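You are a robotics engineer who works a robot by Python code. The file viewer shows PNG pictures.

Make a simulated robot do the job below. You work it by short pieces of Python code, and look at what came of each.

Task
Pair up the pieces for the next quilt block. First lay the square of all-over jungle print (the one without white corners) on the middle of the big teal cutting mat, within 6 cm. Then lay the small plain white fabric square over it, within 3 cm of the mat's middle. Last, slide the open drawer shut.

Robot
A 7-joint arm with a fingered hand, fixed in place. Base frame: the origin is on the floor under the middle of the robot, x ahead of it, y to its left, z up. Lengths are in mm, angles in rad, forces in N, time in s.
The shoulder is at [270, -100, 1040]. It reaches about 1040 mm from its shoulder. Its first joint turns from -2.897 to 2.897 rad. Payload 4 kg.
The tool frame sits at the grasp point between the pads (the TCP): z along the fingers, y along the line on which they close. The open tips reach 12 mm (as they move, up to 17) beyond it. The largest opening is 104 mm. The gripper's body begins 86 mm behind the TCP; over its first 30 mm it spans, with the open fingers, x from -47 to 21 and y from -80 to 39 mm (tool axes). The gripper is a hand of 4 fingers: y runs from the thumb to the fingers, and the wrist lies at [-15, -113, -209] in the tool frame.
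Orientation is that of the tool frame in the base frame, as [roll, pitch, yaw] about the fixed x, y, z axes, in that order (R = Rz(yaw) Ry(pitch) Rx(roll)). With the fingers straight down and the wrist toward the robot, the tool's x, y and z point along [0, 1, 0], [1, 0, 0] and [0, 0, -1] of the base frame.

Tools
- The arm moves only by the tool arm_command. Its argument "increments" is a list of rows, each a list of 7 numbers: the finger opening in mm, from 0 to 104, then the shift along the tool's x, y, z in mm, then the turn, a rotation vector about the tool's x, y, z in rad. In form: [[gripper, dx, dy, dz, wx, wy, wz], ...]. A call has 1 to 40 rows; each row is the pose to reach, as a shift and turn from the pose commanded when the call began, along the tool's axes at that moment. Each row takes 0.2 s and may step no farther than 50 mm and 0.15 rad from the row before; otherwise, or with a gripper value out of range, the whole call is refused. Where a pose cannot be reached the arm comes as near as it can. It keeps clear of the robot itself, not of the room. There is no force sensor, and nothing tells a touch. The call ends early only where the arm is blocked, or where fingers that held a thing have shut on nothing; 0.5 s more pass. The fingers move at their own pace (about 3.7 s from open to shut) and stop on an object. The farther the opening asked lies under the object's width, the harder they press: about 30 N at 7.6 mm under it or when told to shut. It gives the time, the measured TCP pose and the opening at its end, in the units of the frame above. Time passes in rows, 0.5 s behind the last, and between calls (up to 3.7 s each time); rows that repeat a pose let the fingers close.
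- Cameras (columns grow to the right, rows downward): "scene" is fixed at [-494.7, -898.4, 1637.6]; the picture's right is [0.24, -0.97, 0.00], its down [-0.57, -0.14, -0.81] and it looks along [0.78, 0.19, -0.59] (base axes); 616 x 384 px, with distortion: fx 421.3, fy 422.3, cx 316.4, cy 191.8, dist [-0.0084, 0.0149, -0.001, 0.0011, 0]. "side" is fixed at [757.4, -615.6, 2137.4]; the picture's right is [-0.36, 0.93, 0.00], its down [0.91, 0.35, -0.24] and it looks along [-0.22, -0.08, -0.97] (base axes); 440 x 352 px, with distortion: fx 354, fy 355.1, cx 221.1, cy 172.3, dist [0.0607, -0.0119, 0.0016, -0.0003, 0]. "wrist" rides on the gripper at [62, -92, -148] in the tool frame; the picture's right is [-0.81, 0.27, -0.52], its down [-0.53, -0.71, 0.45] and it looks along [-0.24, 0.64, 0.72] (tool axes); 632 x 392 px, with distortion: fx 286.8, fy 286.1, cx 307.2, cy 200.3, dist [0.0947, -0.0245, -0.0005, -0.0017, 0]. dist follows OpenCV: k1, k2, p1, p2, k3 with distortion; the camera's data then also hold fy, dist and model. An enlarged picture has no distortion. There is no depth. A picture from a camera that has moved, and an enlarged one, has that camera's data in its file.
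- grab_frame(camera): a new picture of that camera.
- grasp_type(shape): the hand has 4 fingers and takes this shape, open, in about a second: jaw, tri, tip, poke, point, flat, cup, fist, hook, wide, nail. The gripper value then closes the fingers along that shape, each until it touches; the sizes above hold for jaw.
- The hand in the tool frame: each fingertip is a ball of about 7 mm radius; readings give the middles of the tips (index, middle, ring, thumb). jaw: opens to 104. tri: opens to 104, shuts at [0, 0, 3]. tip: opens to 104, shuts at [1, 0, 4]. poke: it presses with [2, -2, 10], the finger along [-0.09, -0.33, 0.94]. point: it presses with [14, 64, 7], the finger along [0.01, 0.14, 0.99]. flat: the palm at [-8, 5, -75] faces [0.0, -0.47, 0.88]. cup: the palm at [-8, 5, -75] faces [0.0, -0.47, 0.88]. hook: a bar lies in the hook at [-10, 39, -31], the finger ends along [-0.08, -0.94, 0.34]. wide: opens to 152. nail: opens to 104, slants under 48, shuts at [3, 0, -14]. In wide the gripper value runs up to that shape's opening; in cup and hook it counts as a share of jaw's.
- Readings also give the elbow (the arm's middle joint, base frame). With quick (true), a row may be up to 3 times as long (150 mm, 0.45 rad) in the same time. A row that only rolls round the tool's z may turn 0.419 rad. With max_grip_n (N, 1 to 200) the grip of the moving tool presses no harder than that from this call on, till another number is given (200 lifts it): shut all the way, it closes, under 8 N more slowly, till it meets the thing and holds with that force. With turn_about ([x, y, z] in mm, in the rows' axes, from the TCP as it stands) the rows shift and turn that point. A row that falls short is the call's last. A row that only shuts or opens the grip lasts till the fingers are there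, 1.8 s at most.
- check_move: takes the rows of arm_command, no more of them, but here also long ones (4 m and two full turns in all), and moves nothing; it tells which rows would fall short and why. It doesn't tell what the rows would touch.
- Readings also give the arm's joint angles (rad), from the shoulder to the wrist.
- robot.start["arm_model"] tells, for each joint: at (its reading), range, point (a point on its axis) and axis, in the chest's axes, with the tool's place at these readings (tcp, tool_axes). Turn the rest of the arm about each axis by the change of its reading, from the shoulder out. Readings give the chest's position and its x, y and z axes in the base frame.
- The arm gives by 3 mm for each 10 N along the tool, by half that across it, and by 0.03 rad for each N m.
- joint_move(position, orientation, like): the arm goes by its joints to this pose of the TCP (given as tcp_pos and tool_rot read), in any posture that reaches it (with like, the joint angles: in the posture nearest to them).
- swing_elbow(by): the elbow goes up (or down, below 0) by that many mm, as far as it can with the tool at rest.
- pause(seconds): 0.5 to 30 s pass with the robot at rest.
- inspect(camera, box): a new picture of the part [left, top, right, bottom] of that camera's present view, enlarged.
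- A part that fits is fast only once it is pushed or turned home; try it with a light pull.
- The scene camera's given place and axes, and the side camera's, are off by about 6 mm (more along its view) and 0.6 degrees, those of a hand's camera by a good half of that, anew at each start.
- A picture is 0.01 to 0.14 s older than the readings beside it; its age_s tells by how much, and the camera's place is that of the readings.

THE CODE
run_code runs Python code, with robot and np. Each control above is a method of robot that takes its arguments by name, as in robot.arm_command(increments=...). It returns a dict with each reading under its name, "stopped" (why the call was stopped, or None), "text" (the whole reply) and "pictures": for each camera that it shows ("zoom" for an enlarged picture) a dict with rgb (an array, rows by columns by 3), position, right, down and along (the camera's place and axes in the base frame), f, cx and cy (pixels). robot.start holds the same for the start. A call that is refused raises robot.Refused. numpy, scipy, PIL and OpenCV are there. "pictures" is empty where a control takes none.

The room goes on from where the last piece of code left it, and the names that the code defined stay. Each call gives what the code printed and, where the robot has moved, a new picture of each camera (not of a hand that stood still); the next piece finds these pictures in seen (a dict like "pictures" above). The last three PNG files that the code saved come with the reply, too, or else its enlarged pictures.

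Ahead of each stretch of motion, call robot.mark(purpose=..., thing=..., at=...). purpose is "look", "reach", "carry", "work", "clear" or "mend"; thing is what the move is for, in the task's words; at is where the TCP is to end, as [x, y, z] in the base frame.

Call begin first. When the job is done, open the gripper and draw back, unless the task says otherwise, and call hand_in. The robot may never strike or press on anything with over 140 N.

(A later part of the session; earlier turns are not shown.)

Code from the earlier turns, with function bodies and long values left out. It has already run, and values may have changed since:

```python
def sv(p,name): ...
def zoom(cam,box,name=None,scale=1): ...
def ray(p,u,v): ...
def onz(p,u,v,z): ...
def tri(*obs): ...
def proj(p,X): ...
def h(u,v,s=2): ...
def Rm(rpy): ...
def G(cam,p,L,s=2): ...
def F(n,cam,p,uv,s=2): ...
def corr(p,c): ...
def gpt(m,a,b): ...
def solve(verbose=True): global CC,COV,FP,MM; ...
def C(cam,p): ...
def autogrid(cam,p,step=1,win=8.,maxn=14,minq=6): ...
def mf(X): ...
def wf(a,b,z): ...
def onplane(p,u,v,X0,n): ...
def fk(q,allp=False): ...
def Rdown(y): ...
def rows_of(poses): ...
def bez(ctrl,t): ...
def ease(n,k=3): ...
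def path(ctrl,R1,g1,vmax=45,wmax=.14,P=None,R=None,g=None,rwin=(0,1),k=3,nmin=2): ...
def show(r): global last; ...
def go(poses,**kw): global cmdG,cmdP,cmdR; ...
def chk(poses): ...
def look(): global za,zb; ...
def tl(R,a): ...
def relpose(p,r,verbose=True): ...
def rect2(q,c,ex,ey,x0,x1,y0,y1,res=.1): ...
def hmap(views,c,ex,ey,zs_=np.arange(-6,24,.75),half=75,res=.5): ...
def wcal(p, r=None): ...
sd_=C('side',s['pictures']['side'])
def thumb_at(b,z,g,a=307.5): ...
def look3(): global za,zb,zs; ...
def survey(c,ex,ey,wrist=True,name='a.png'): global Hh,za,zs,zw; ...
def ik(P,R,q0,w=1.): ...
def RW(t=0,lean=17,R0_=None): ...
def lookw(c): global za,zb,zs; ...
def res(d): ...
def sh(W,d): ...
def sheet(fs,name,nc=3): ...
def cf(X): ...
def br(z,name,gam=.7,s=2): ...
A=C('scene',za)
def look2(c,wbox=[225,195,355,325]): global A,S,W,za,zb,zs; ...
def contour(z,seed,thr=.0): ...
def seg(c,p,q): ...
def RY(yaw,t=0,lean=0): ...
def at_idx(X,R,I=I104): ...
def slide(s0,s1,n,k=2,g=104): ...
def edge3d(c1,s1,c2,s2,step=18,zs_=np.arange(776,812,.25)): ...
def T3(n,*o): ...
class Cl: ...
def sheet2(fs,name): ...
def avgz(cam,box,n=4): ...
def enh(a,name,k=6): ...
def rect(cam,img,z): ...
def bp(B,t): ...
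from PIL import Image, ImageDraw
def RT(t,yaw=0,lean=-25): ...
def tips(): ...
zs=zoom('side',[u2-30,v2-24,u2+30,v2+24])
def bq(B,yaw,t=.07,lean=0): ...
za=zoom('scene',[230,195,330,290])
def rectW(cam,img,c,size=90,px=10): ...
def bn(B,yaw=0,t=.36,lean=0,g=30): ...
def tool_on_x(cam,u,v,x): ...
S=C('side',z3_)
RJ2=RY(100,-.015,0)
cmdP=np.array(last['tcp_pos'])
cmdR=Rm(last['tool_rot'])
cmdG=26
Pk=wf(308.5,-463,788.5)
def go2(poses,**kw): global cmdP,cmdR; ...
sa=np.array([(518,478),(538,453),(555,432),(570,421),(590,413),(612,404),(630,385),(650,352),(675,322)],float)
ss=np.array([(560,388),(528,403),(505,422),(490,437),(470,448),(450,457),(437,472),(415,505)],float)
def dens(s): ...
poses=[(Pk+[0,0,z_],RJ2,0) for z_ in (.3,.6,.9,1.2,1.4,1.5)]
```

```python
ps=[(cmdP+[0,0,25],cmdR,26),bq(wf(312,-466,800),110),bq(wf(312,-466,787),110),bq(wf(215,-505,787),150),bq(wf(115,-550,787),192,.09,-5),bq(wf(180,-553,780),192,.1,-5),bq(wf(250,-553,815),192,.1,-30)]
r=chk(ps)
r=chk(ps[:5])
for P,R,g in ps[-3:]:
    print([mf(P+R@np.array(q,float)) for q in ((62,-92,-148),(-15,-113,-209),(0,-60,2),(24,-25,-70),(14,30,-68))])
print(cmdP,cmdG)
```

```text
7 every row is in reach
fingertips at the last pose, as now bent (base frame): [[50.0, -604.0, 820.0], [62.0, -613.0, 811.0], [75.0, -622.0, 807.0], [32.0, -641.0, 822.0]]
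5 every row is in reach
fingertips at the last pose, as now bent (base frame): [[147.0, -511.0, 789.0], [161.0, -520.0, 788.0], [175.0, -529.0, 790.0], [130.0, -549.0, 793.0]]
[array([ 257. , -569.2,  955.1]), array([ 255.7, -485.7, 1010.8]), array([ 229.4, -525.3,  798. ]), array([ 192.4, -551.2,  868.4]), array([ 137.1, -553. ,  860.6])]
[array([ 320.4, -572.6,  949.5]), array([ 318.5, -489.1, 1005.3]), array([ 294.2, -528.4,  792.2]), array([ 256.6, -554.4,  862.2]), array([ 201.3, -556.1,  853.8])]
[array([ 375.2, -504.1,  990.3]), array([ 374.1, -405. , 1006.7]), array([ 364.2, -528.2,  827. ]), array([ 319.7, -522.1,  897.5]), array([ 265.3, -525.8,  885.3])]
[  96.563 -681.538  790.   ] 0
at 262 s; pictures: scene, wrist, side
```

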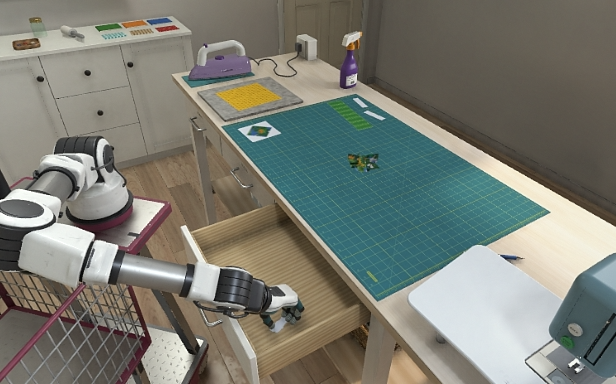

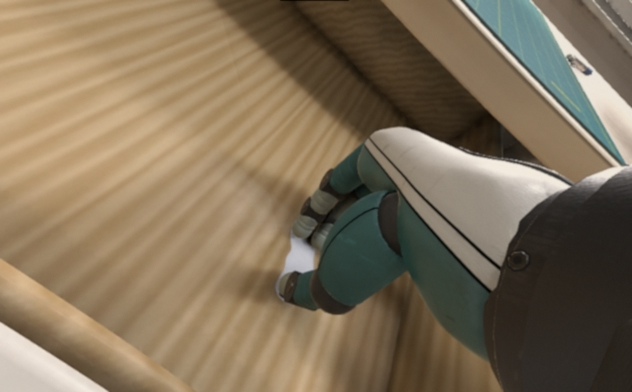

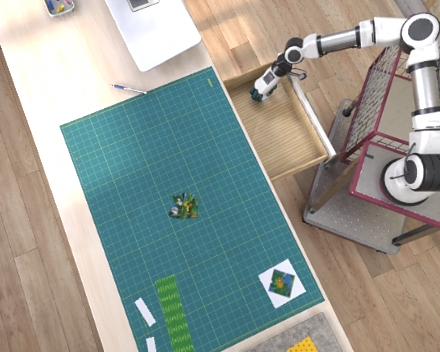

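```python
P0=cmdP.copy();P1=wf(98,-524,790)
poses=[(P0,RJ2,26)]
for e in ease(17,3):
    a_=308.5+(98-308.5)*e;b_=-463+(-524+463)*e**1.4
    poses.append((wf(a_,b_,790),RY(100+88*e,-.015,0),26))
poses+=[(wf(98,-524,797),RY(188,-.015,0),26),(wf(104,-522,812),RY(189,0,-1),26),(wf(122,-518,820),RY(190,.03,-3),26)]
chk(poses)
robot.mark(purpose='work',thing='small plain white fabric square',at=list(map(float,P1)))
go2(poses,max_grip_n=1)
look2(wf(100,-522,785),[250,160,370,280])
```

```text
21 every row is in reach
fingertips at the last pose, as now bent (base frame): [[197.0, -491.0, 815.0], [210.0, -500.0, 814.0], [224.0, -510.0, 818.0], [178.0, -528.0, 817.0]]
time_s: 266.9
tcp_pos: [191.1, -508.8, 821.2]
tool_rot: [-3.116, -0.048, 2.524]
finger_gap: 26.8
shape: jaw
fingertips: [[6.6, 20.7, 4.1], [-10.4, 19.7, 3.5], [-27.1, 19.5, -0.2], [0.1, -20.9, 3.4]]
joint angles: [-0.52, -1.185, -1.925, 1.923, -0.691, 1.361, -1.97]
elbow: [-54.7, -330.5, 1186.6]
joints allow a turn about the tool's z of: [2.443, -1.745]
chest position: [270.6, -1.7, 1039.1]
chest axes: [[1.0, 0.0, -0.0008], [0.0, 1.0, 0.002], [0.0008, -0.002, 1.0]]
stopped None cmd [ 190.1 -511.1  820. ] err [1.  2.3 1.2] rot err [-0.005 -0.004  0.002]
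tips world [[197.5, -488.1, 816.9], [210.8, -498.7, 816.7], [224.4, -508.6, 819.6], [178.8, -525.8, 818.3]]
[array([ 100.5, -529.1,  816.9]), array([  98.6, -512.2,  816.7]), array([  95.9, -495.5,  819.6]), array([ 140.4, -515.5,  818.3])]
at 267 s; pictures: scene, wrist, side, a.png, b.png, c.png
```

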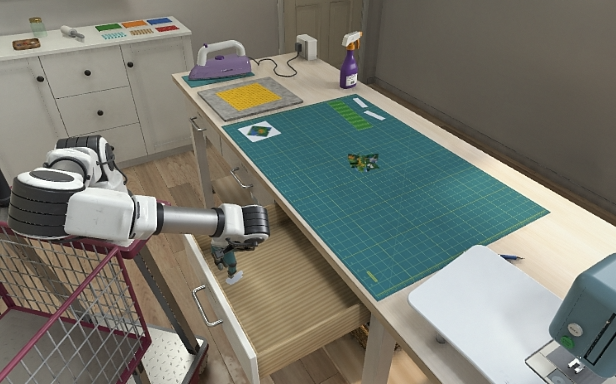

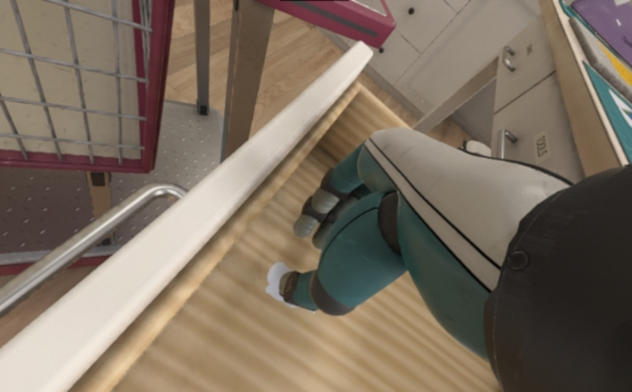

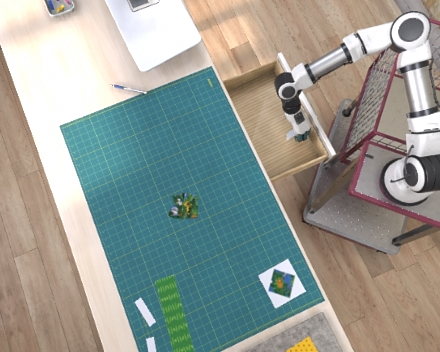

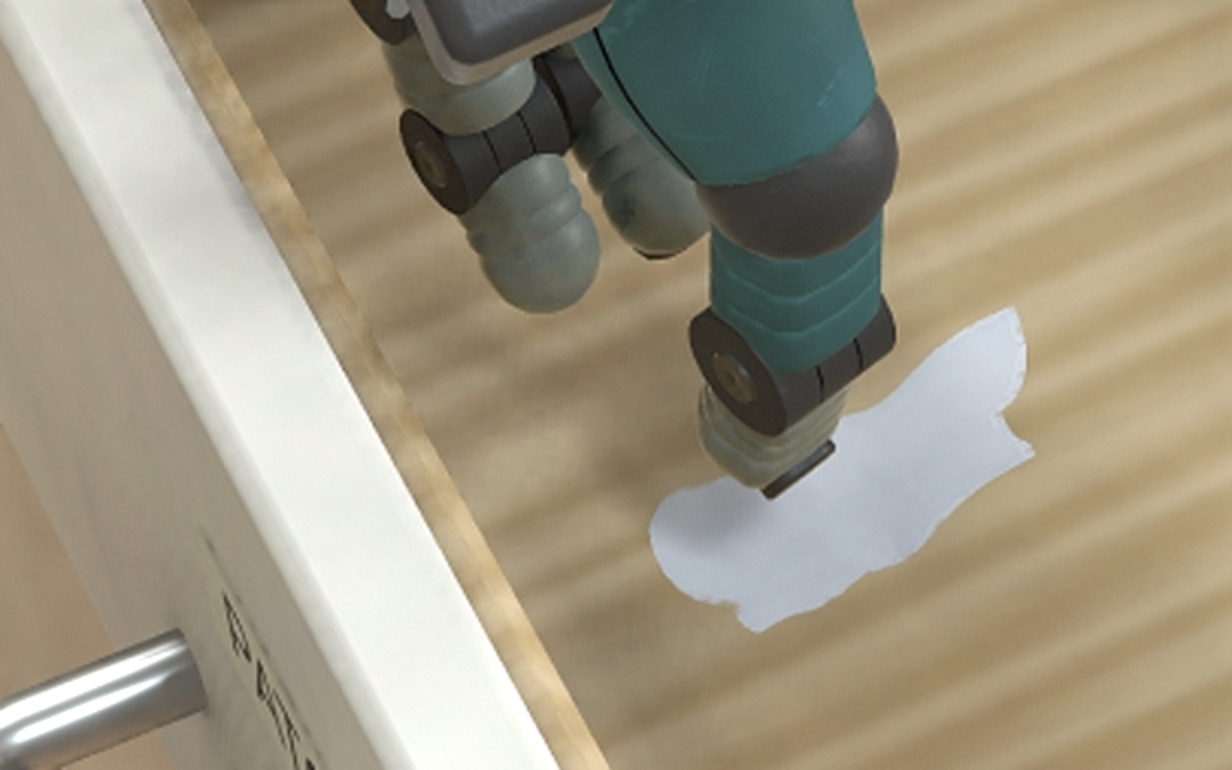

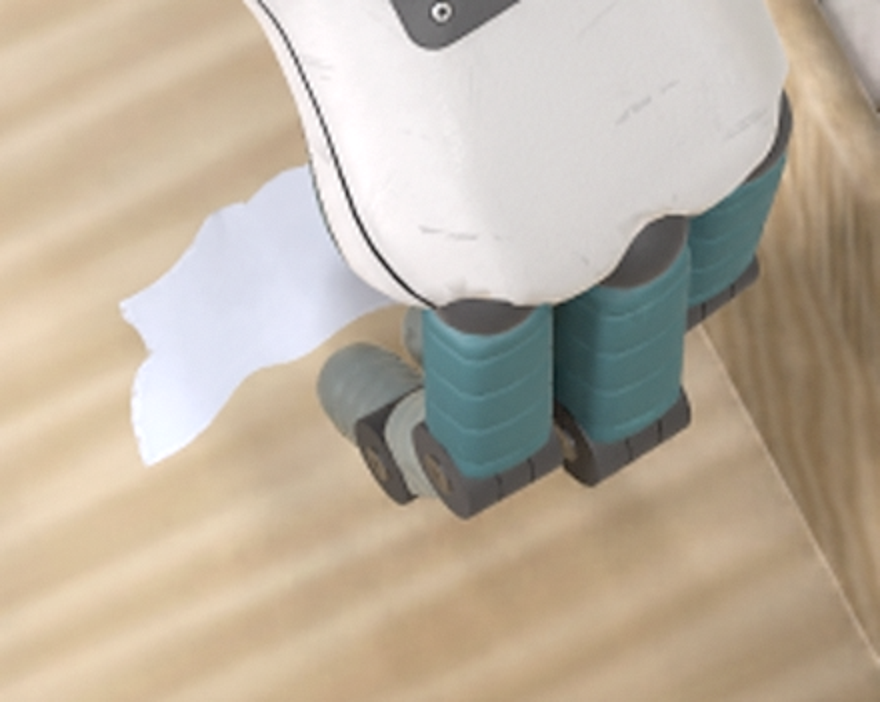

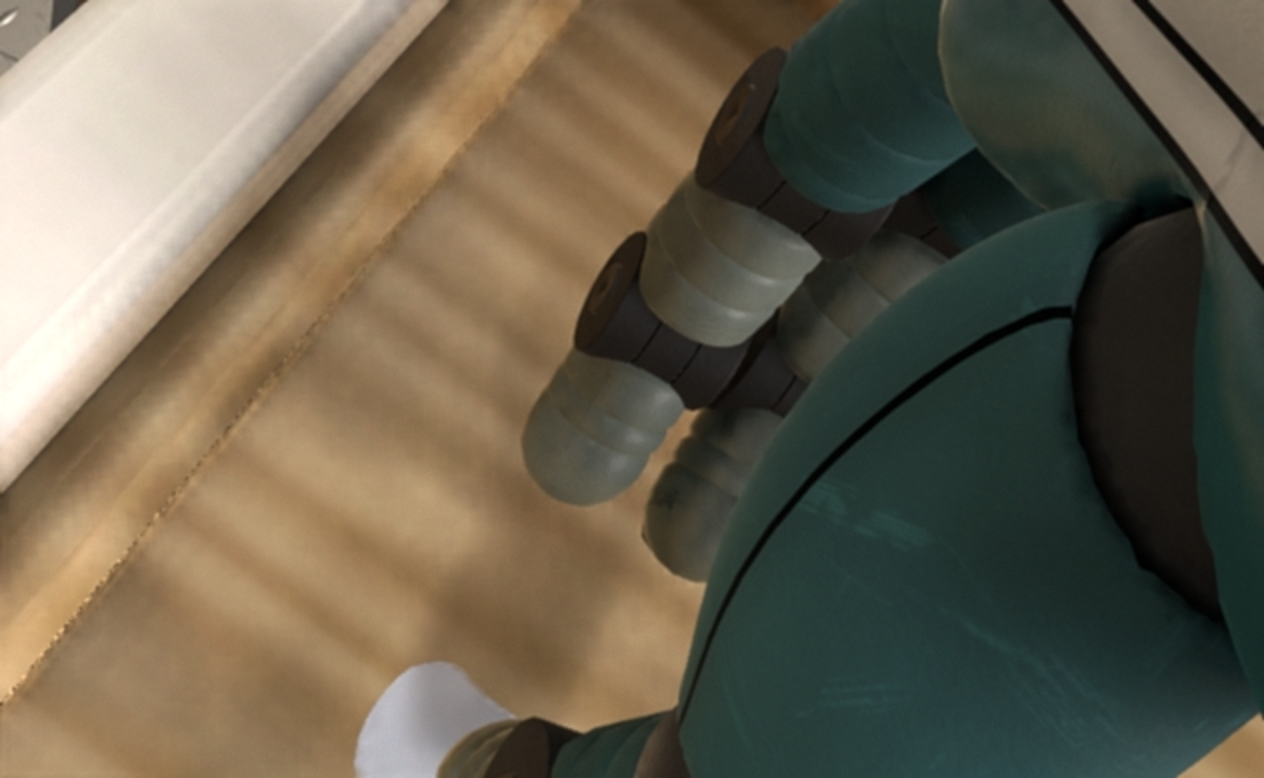

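```python
for n,p in dict(tip=(650,535),t2=(680,490),t3=(690,595),f1=(757,632),left=(1012,307),spike=(1033,455),mid=(720,540)).items():
    print('A',n,mf(onz(A,*h(*p),782.1)).round(1))
for n,p in dict(w1=(705,335),w2=(860,625)).items(): print('S',n,mf(onz(S,*h(*p),781.5)).round(1))
Bm=onz(A,*h(722,545),782.1);Bm[2]=786.5;print(mf(Bm))
robot.mark(purpose='reach',thing='small plain white fabric square',at=list(map(float,bq(Bm,192,.075,-5)[0])))
r=robot.grasp_type(shape='tip');cmdG=104;show(r)
Pq,Rq,_=bq(Bm+[0,0,6],192,.075,-5)
poses=path([Pq+[0,0,20],Pq],Rq,104,vmax=18)+[bq(Bm+[0,0,2],192,.075,-5),bq(Bm,192,.075,-5)]
go2(poses,max_grip_n=1)
look2(Bm,[270,145,370,235])
```

```text
A tip [ 119.5 -526.1  782.1]
A t2 [ 114.6 -520.3  782.1]
A t3 [ 130.8 -525.5  782.1]
A f1 [ 140.3 -520.8  782.1]
A left [ 107.2 -473.8  782.1]
A spike [ 131.  -481.3  782.1]
A mid [ 124.5 -519.2  782.1]
S w1 [  91.7 -559.3  781.5]
S w2 [  42.1 -559.6  781.5]
[ 125.4 -519.3  786.5]
time_s: 267.8
tcp_pos: [191.4, -508.9, 820.9]
tool_rot: [-3.116, -0.048, 2.524]
finger_gap: 97.7
shape: tip
fingertips: [[0.1, 58.8, 2.4], [-8.1, -3.6, -42.3], [-24.1, -7.2, -51.9], [0.5, -58.9, 1.7]]
joint angles: [-0.522, -1.185, -1.925, 1.923, -0.693, 1.36, -1.97]
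elbow: [-55.0, -333.3, 1188.4]
chest position: [270.6, -1.7, 1039.1]
chest axes: [[1.0, 0.0, -0.0009], [0.0, 1.0, 0.002], [0.0009, -0.002, 1.0]]
stopped None cmd [ 190.1 -511.1  820. ] err [1.3 2.2 0.9] rot err [-0.005 -0.004  0.002]
tips world [[225.2, -460.9, 817.0], [198.2, -516.8, 862.8], [209.7, -529.1, 871.8], [156.9, -556.6, 820.7]]
time_s: 270.0
tcp_pos: [157.3, -560.4, 795.2]
tool_rot: [-3.071, -0.08, 2.558]
finger_gap: 97.7
shape: tip
fingertips: [[0.1, 58.8, 2.4], [-9.2, -4.2, -46.7], [-25.0, -7.6, -55.0], [0.5, -58.9, 1.7]]
joint angles: [-0.6, -1.232, -1.991, 1.747, -0.763, 1.429, -2.056]
elbow: [-43.8, -359.3, 1167.9]
joints allow a turn about the tool's z of: [6.283, -1.571]
chest position: [270.5, -1.7, 1039.1]
chest axes: [[1.0, 0.0, -0.0008], [0.0, 1.0, 0.0021], [0.0008, -0.0021, 1.0]]
stopped None cmd [ 155.9 -560.7  793.3] err [1.4 0.3 1.9] rot err [-0.005 -0.007 -0.001]
tips world [[189.0, -511.3, 788.7], [167.6, -568.3, 841.2], [179.8, -579.7, 848.4], [124.6, -609.4, 797.7]]
[array([ 122.9, -518.6,  788.7]), array([ 178.3, -493.3,  841.2]), array([ 177.7, -476.6,  848.4]), array([ 237.7, -494.4,  797.7])]
at 270 s; pictures: scene, wrist, side, a.png, b.png, c.png
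```

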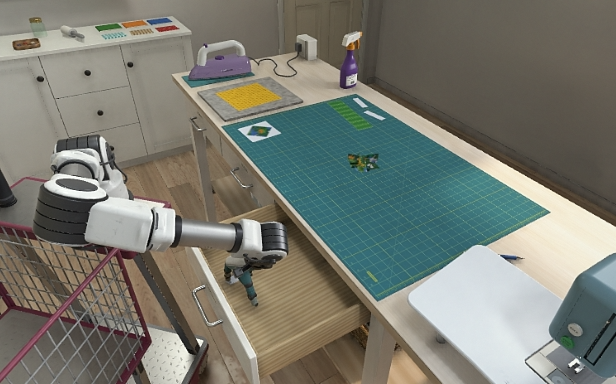

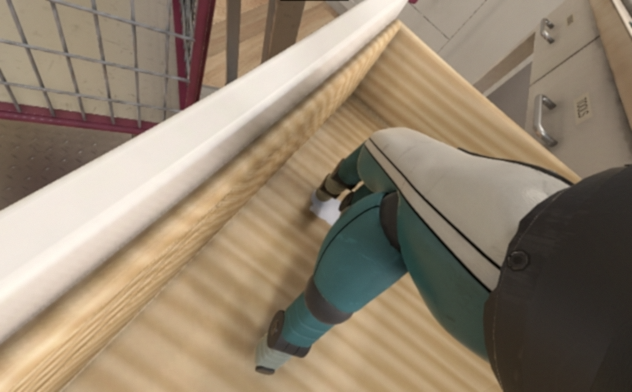

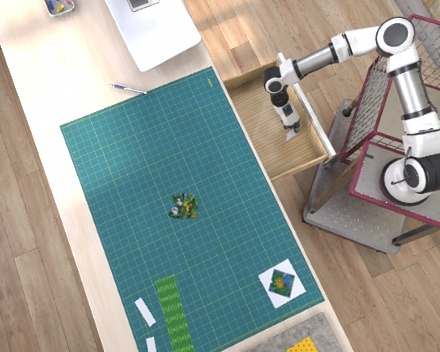

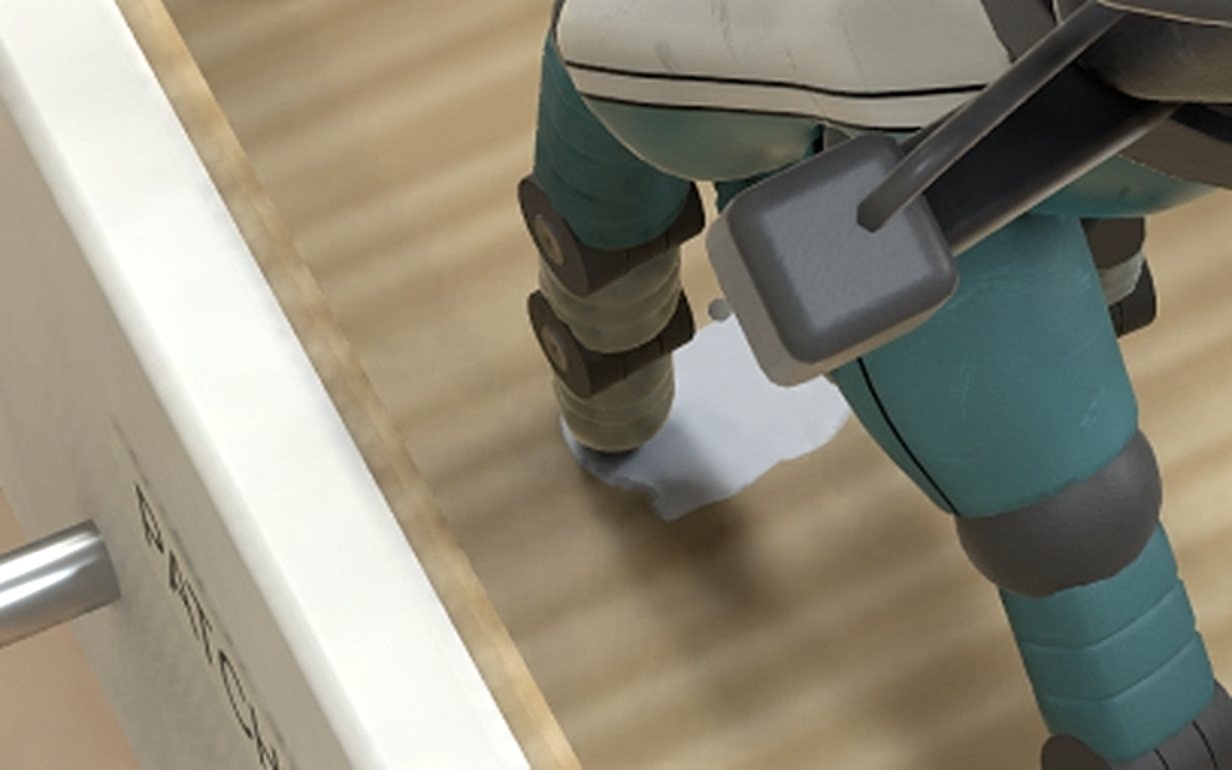

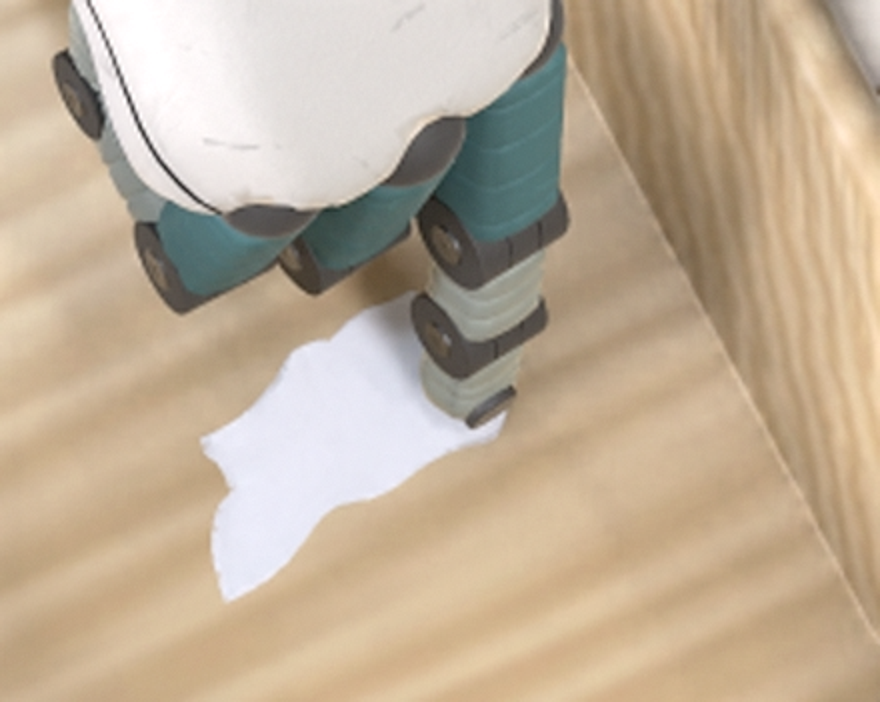

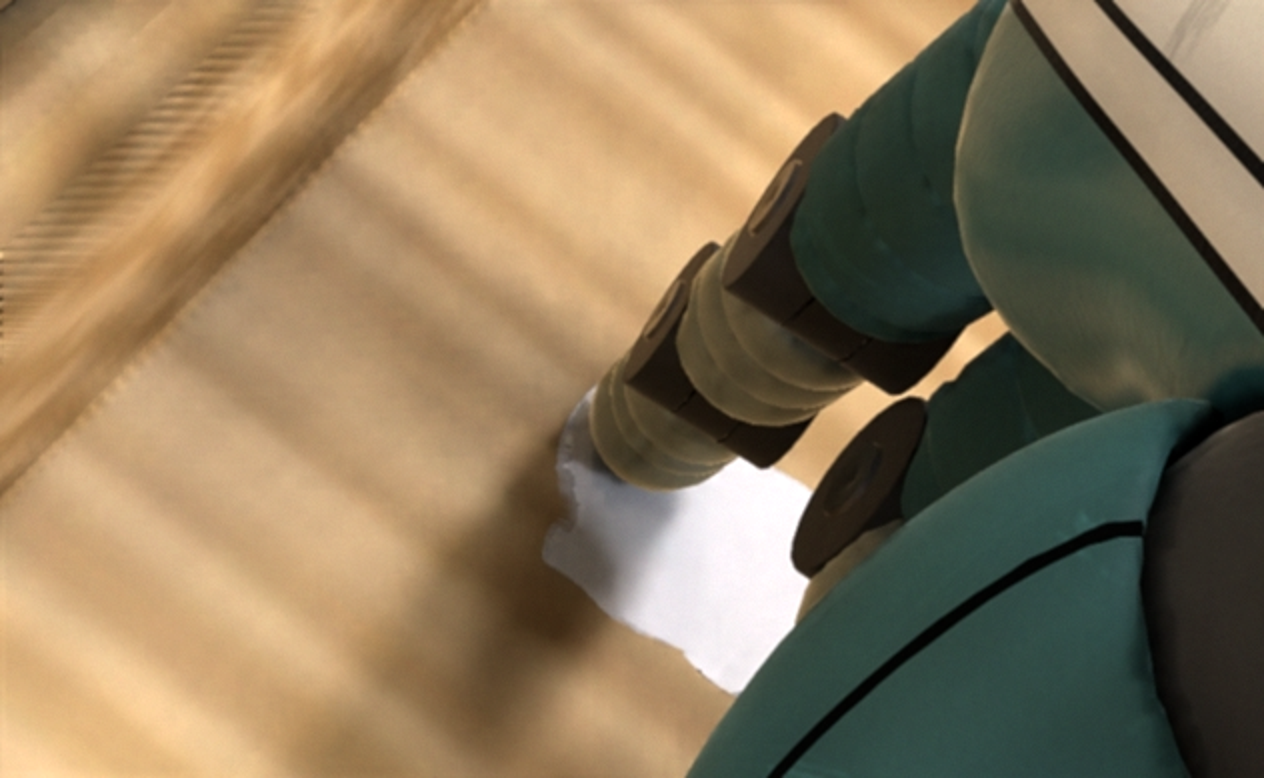

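```python
seq=[(130,-521.5,786,.077),(140,-527,786,.077),(152,-534,786,.077),(164,-541,786,.077),(176,-548,786,.077),(187,-553,784.5,.08),(195,-555,781,.09),(200,-555.3,779,.097)]
poses=[bq(wf(a_,b_,z_),192,t_,-5) for a_,b_,z_,t_ in seq]
robot.mark(purpose='work',thing='small plain white fabric square',at=list(map(float,poses[-1][0])))
go2(poses,max_grip_n=1)
look2(wf(195,-545,788),[270,145,370,235])
```

```text
time_s: 272.2
tcp_pos: [82.2, -586.7, 793.0]
tool_rot: [-3.081, -0.086, 2.556]
finger_gap: 103.9
shape: tip
fingertips: [[-0.9, 61.8, 0.5], [-9.2, -4.2, -46.7], [-25.0, -7.6, -55.0], [0.5, -58.9, 1.7]]
joint angles: [-0.572, -1.271, -2.016, 1.559, -0.792, 1.557, -2.21]
elbow: [-55.0, -353.6, 1148.7]
joints allow a turn about the tool's z of: [6.283, -1.222]
chest position: [270.4, -1.3, 1038.5]
chest axes: [[1.0, 0.0, -0.0009], [0.0, 1.0, 0.0014], [0.0009, -0.0014, 1.0]]
stopped None cmd [  77.7 -587.6  787. ] err [4.5 0.9 6. ] rot err [-0.037 -0.001 -0.002]
tips world [[116.7, -535.6, 788.7], [92.4, -595.1, 838.9], [104.6, -606.6, 846.0], [49.4, -635.6, 794.9]]
[array([ 191.3, -552.3,  788.7]), array([ 250.5, -527.2,  838.9]), array([ 250. , -510.5,  846. ]), array([ 309.6, -528.9,  794.9])]
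at 272 s; pictures: scene, wrist, side, a.png, b.png, c.png
```

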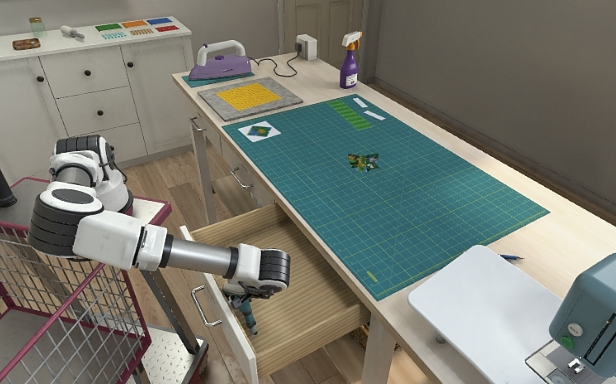

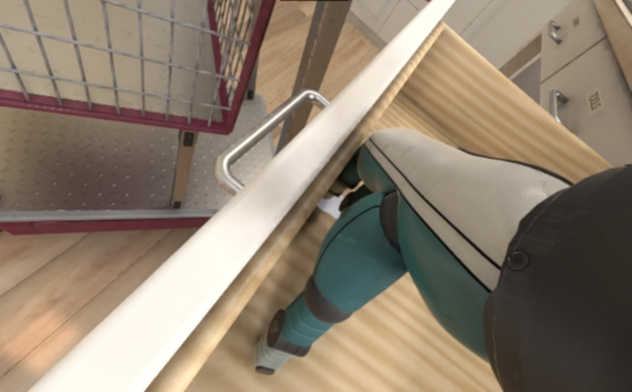

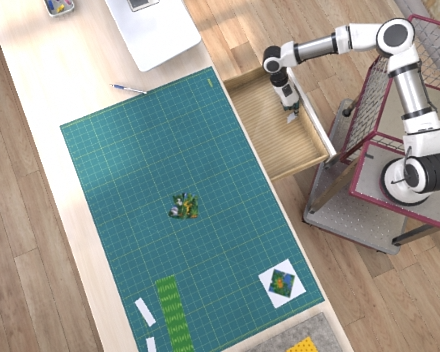

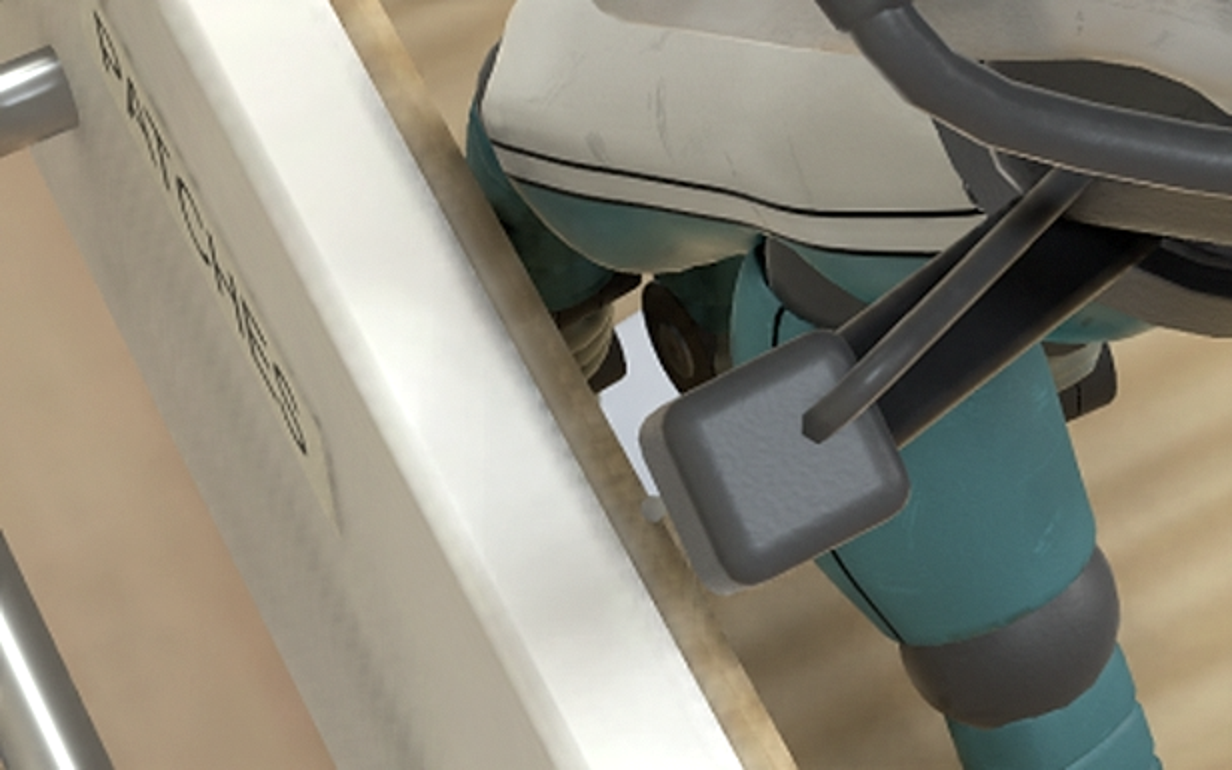

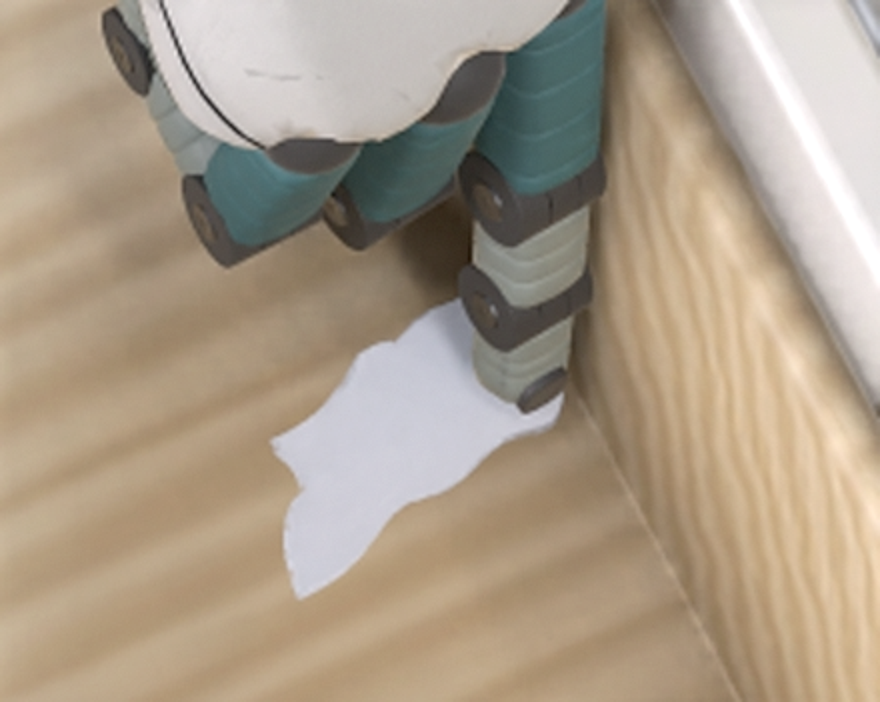

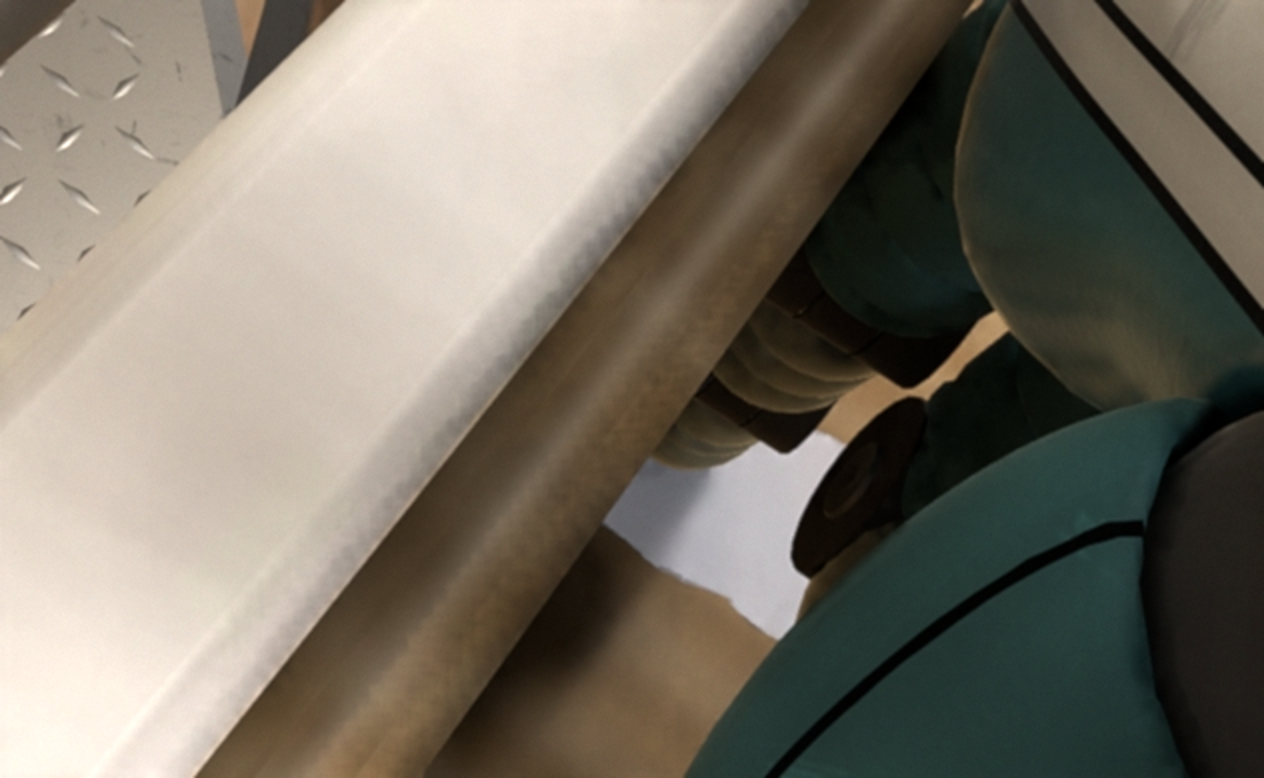

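```python
for n,p in dict(w1=(612,462),w2=(735,692)).items(): print('S',n,mf(onz(S,*h(*p),781.5)).round(1))
print('ball',mf(onz(S,*h(520,358),787.3)))
u2,v2=proj(sd_,wf(192,-553,788))[0]
z3_,a3=avgz('side',[u2-8,v2-8,u2+8,v2+5],6);br(dict(rgb=a3),'b.png',.8,3);Sz=C('side',z3_)
```

```text
S w1 [ 171.7 -561.5  781.5]
S w2 [ 131.3 -561.7  781.5]
ball [ 190.6 -554.2  787.3]
at 272 s; pictures: b.png
```

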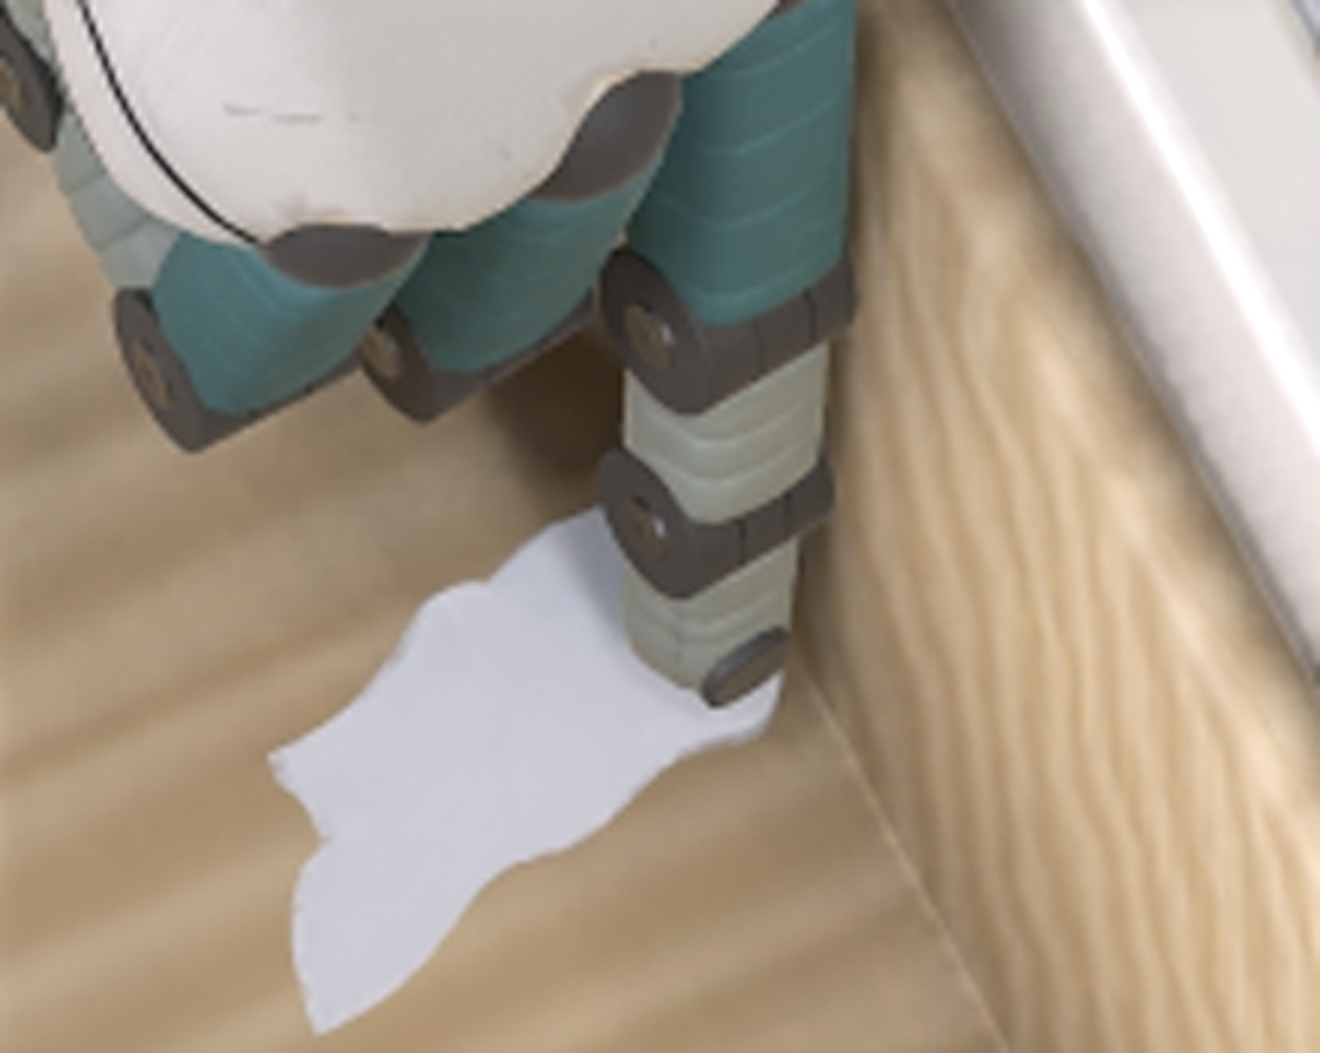

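```python
seq=[(206,-555.8,778.5,-7),(216,-556.3,778.5,-12),(226,-556.7,779,-18),(236,-557.1,782,-24),(246,-557.5,787,-29),(255,-557.9,792,-33),(263,-558.3,797,-35),(268,-558.6,801,-36)]
poses=[bq(wf(a_,b_,z_),192-.9*(i+1),.097,l_) for i,(a_,b_,z_,l_) in enumerate(seq)]
chk(poses)
robot.mark(purpose='work',thing='small plain white fabric square',at=list(map(float,poses[-1][0])))
go2(poses,max_grip_n=1)
look2(wf(255,-545,792),[280,145,380,235])
```

```text
8 every row is in reach
fingertips at the last pose, as now bent (base frame): [[63.0, -583.0, 800.0], [49.0, -653.0, 841.0], [60.0, -666.0, 838.0], [-16.0, -674.0, 812.0]]
time_s: 274.3
tcp_pos: [24.1, -628.3, 807.1]
tool_rot: [-3.02, -0.623, 2.363]
finger_gap: 91.1
shape: tip
fingertips: [[-1.2, 46.2, 4.8], [-9.2, -4.2, -46.7], [-25.0, -7.6, -55.0], [0.5, -58.9, 1.7]]
joint angles: [-0.88, -1.306, -2.264, 1.119, -0.841, 1.894, -2.012]
elbow: [28.9, -441.2, 1128.1]
joints allow a turn about the tool's z of: [4.712, -0.698]
chest position: [270.6, -2.1, 1038.7]
chest axes: [[1.0, 0.0001, -0.0009], [-0.0001, 1.0, 0.0027], [0.0009, -0.0027, 1.0]]
stopped None cmd [  22.2 -629.8  808.4] err [ 1.9  1.5 -1.3] rot err [-0.    -0.002  0.003]
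tips world [[52.3, -592.5, 798.0], [49.9, -651.7, 839.8], [61.0, -665.9, 837.6], [-15.1, -672.0, 811.8]]
[array([ 277.1, -557.4,  798. ]), array([ 320.5, -517. ,  839.8]), array([ 322.7, -499.1,  837.6]), array([ 381. , -548.5,  811.8])]
at 277 s; pictures: scene, wrist, side, a.png, b.png, c.png
```

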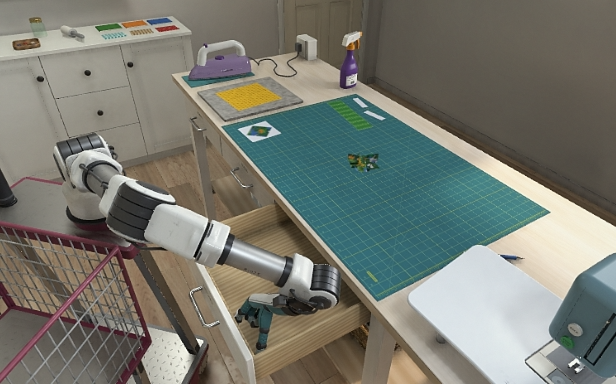

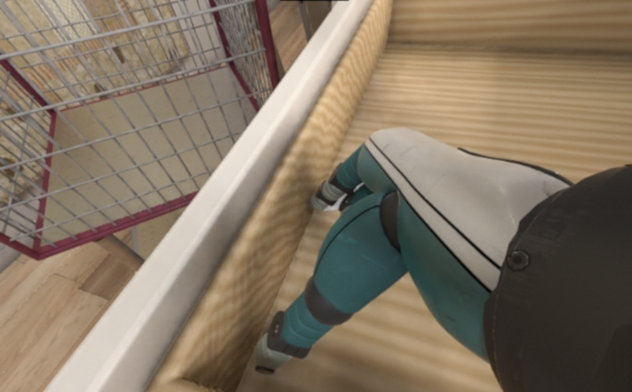

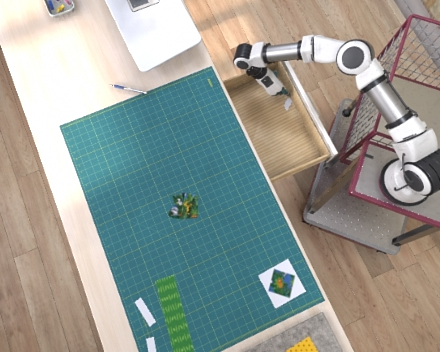

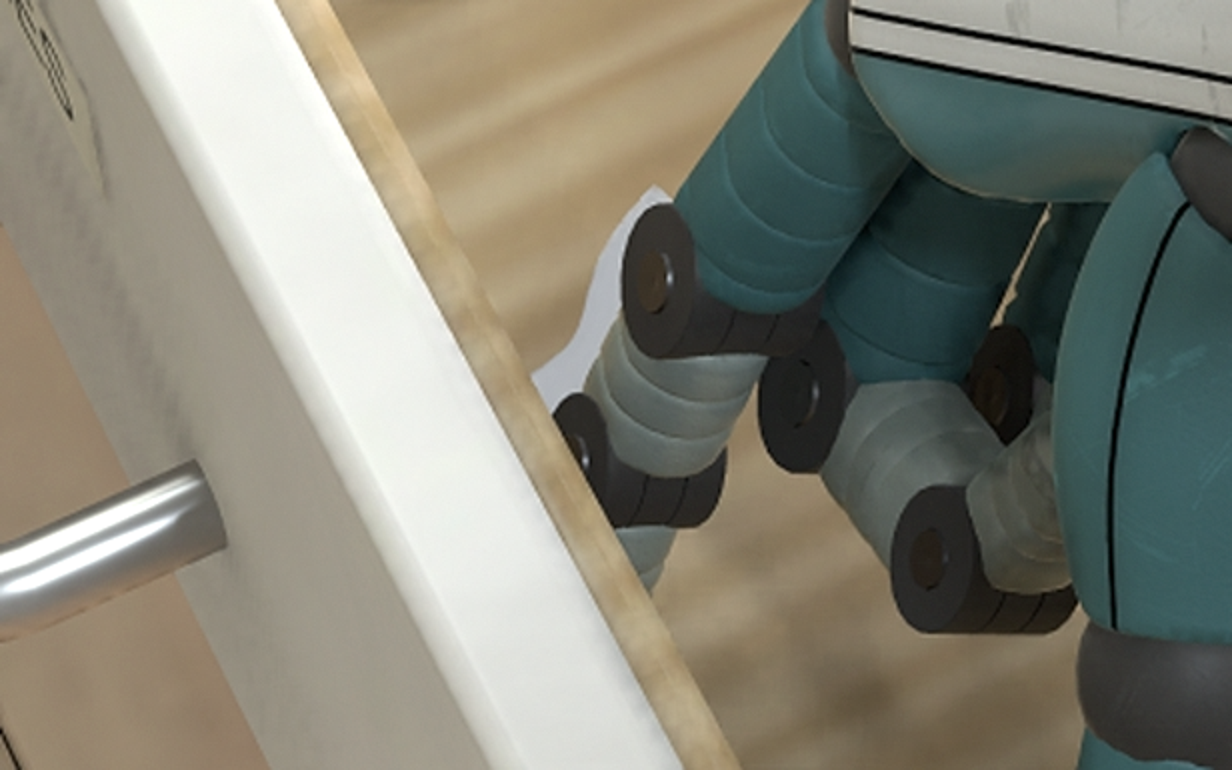

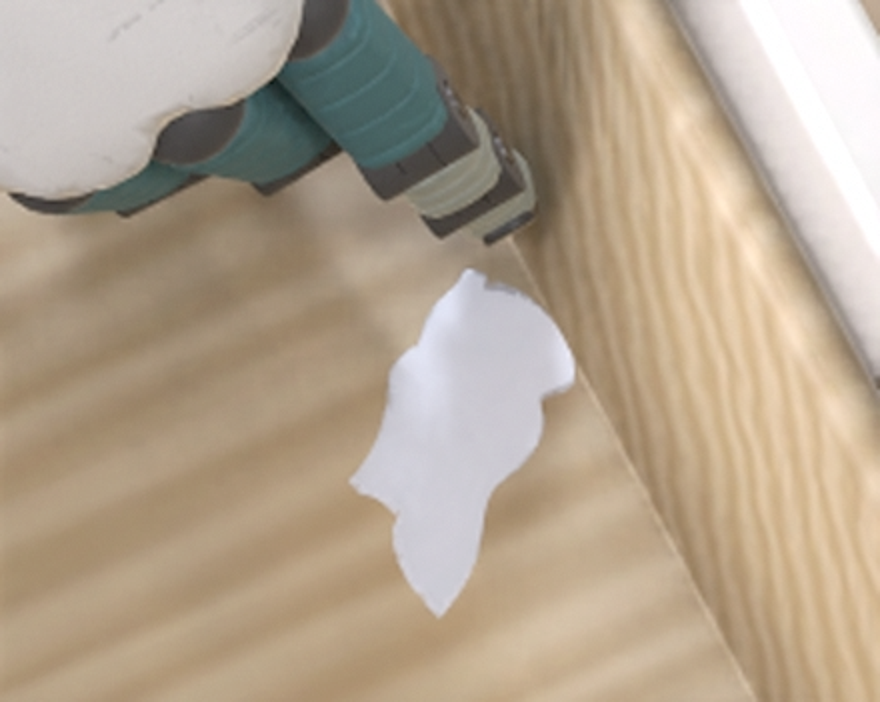

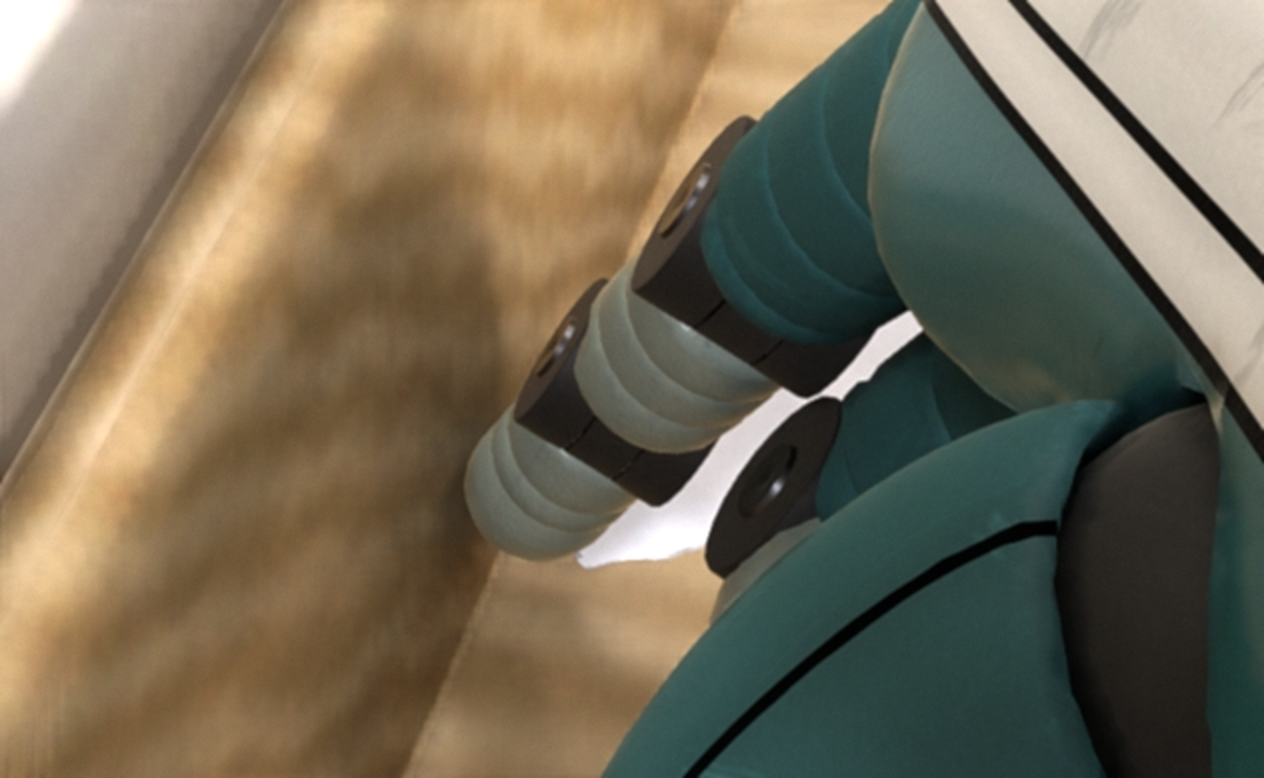

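```python
for n,p in dict(w1=(612,428),w2=(745,685),e1=(530,298),e2=(560,330),e3=(574,375),f1=(470,269),left=(441,617),spike=(350,483)).items(): print('S',n,mf(onz(S,*h(*p),781.8)).round(1))
u2,v2=proj(sd_,wf(243,-548,783))[0]
z3_,a3=avgz('side',[u2-8,v2-7,u2+8,v2+7],10);enh(a3,'b.png',5);Sz=C('side',z3_)
Image.open('b.png').resize((1320,1056),Image.BICUBIC).save('b.png')
zr=zoom('scene',[490,243,535,271]);br(zr,'a.png',.9)
zr2=zoom('side',[105,72,152,110]);br(zr2,'c.png',1.2)
```

```text
S w1 [ 237.3 -567.1  781.8]
S w2 [ 191.6 -566.7  781.8]
S e1 [ 261.6 -565.3  781.8]
S e2 [ 255.  -567.1  781.8]
S e3 [ 247.5 -565.8  781.8]
S f1 [ 269.6 -559.1  781.8]
S left [ 220.1 -529.6  781.8]
S spike [ 245.4 -526.7  781.8]
at 285 s; pictures: b.png, a.png, c.png
```

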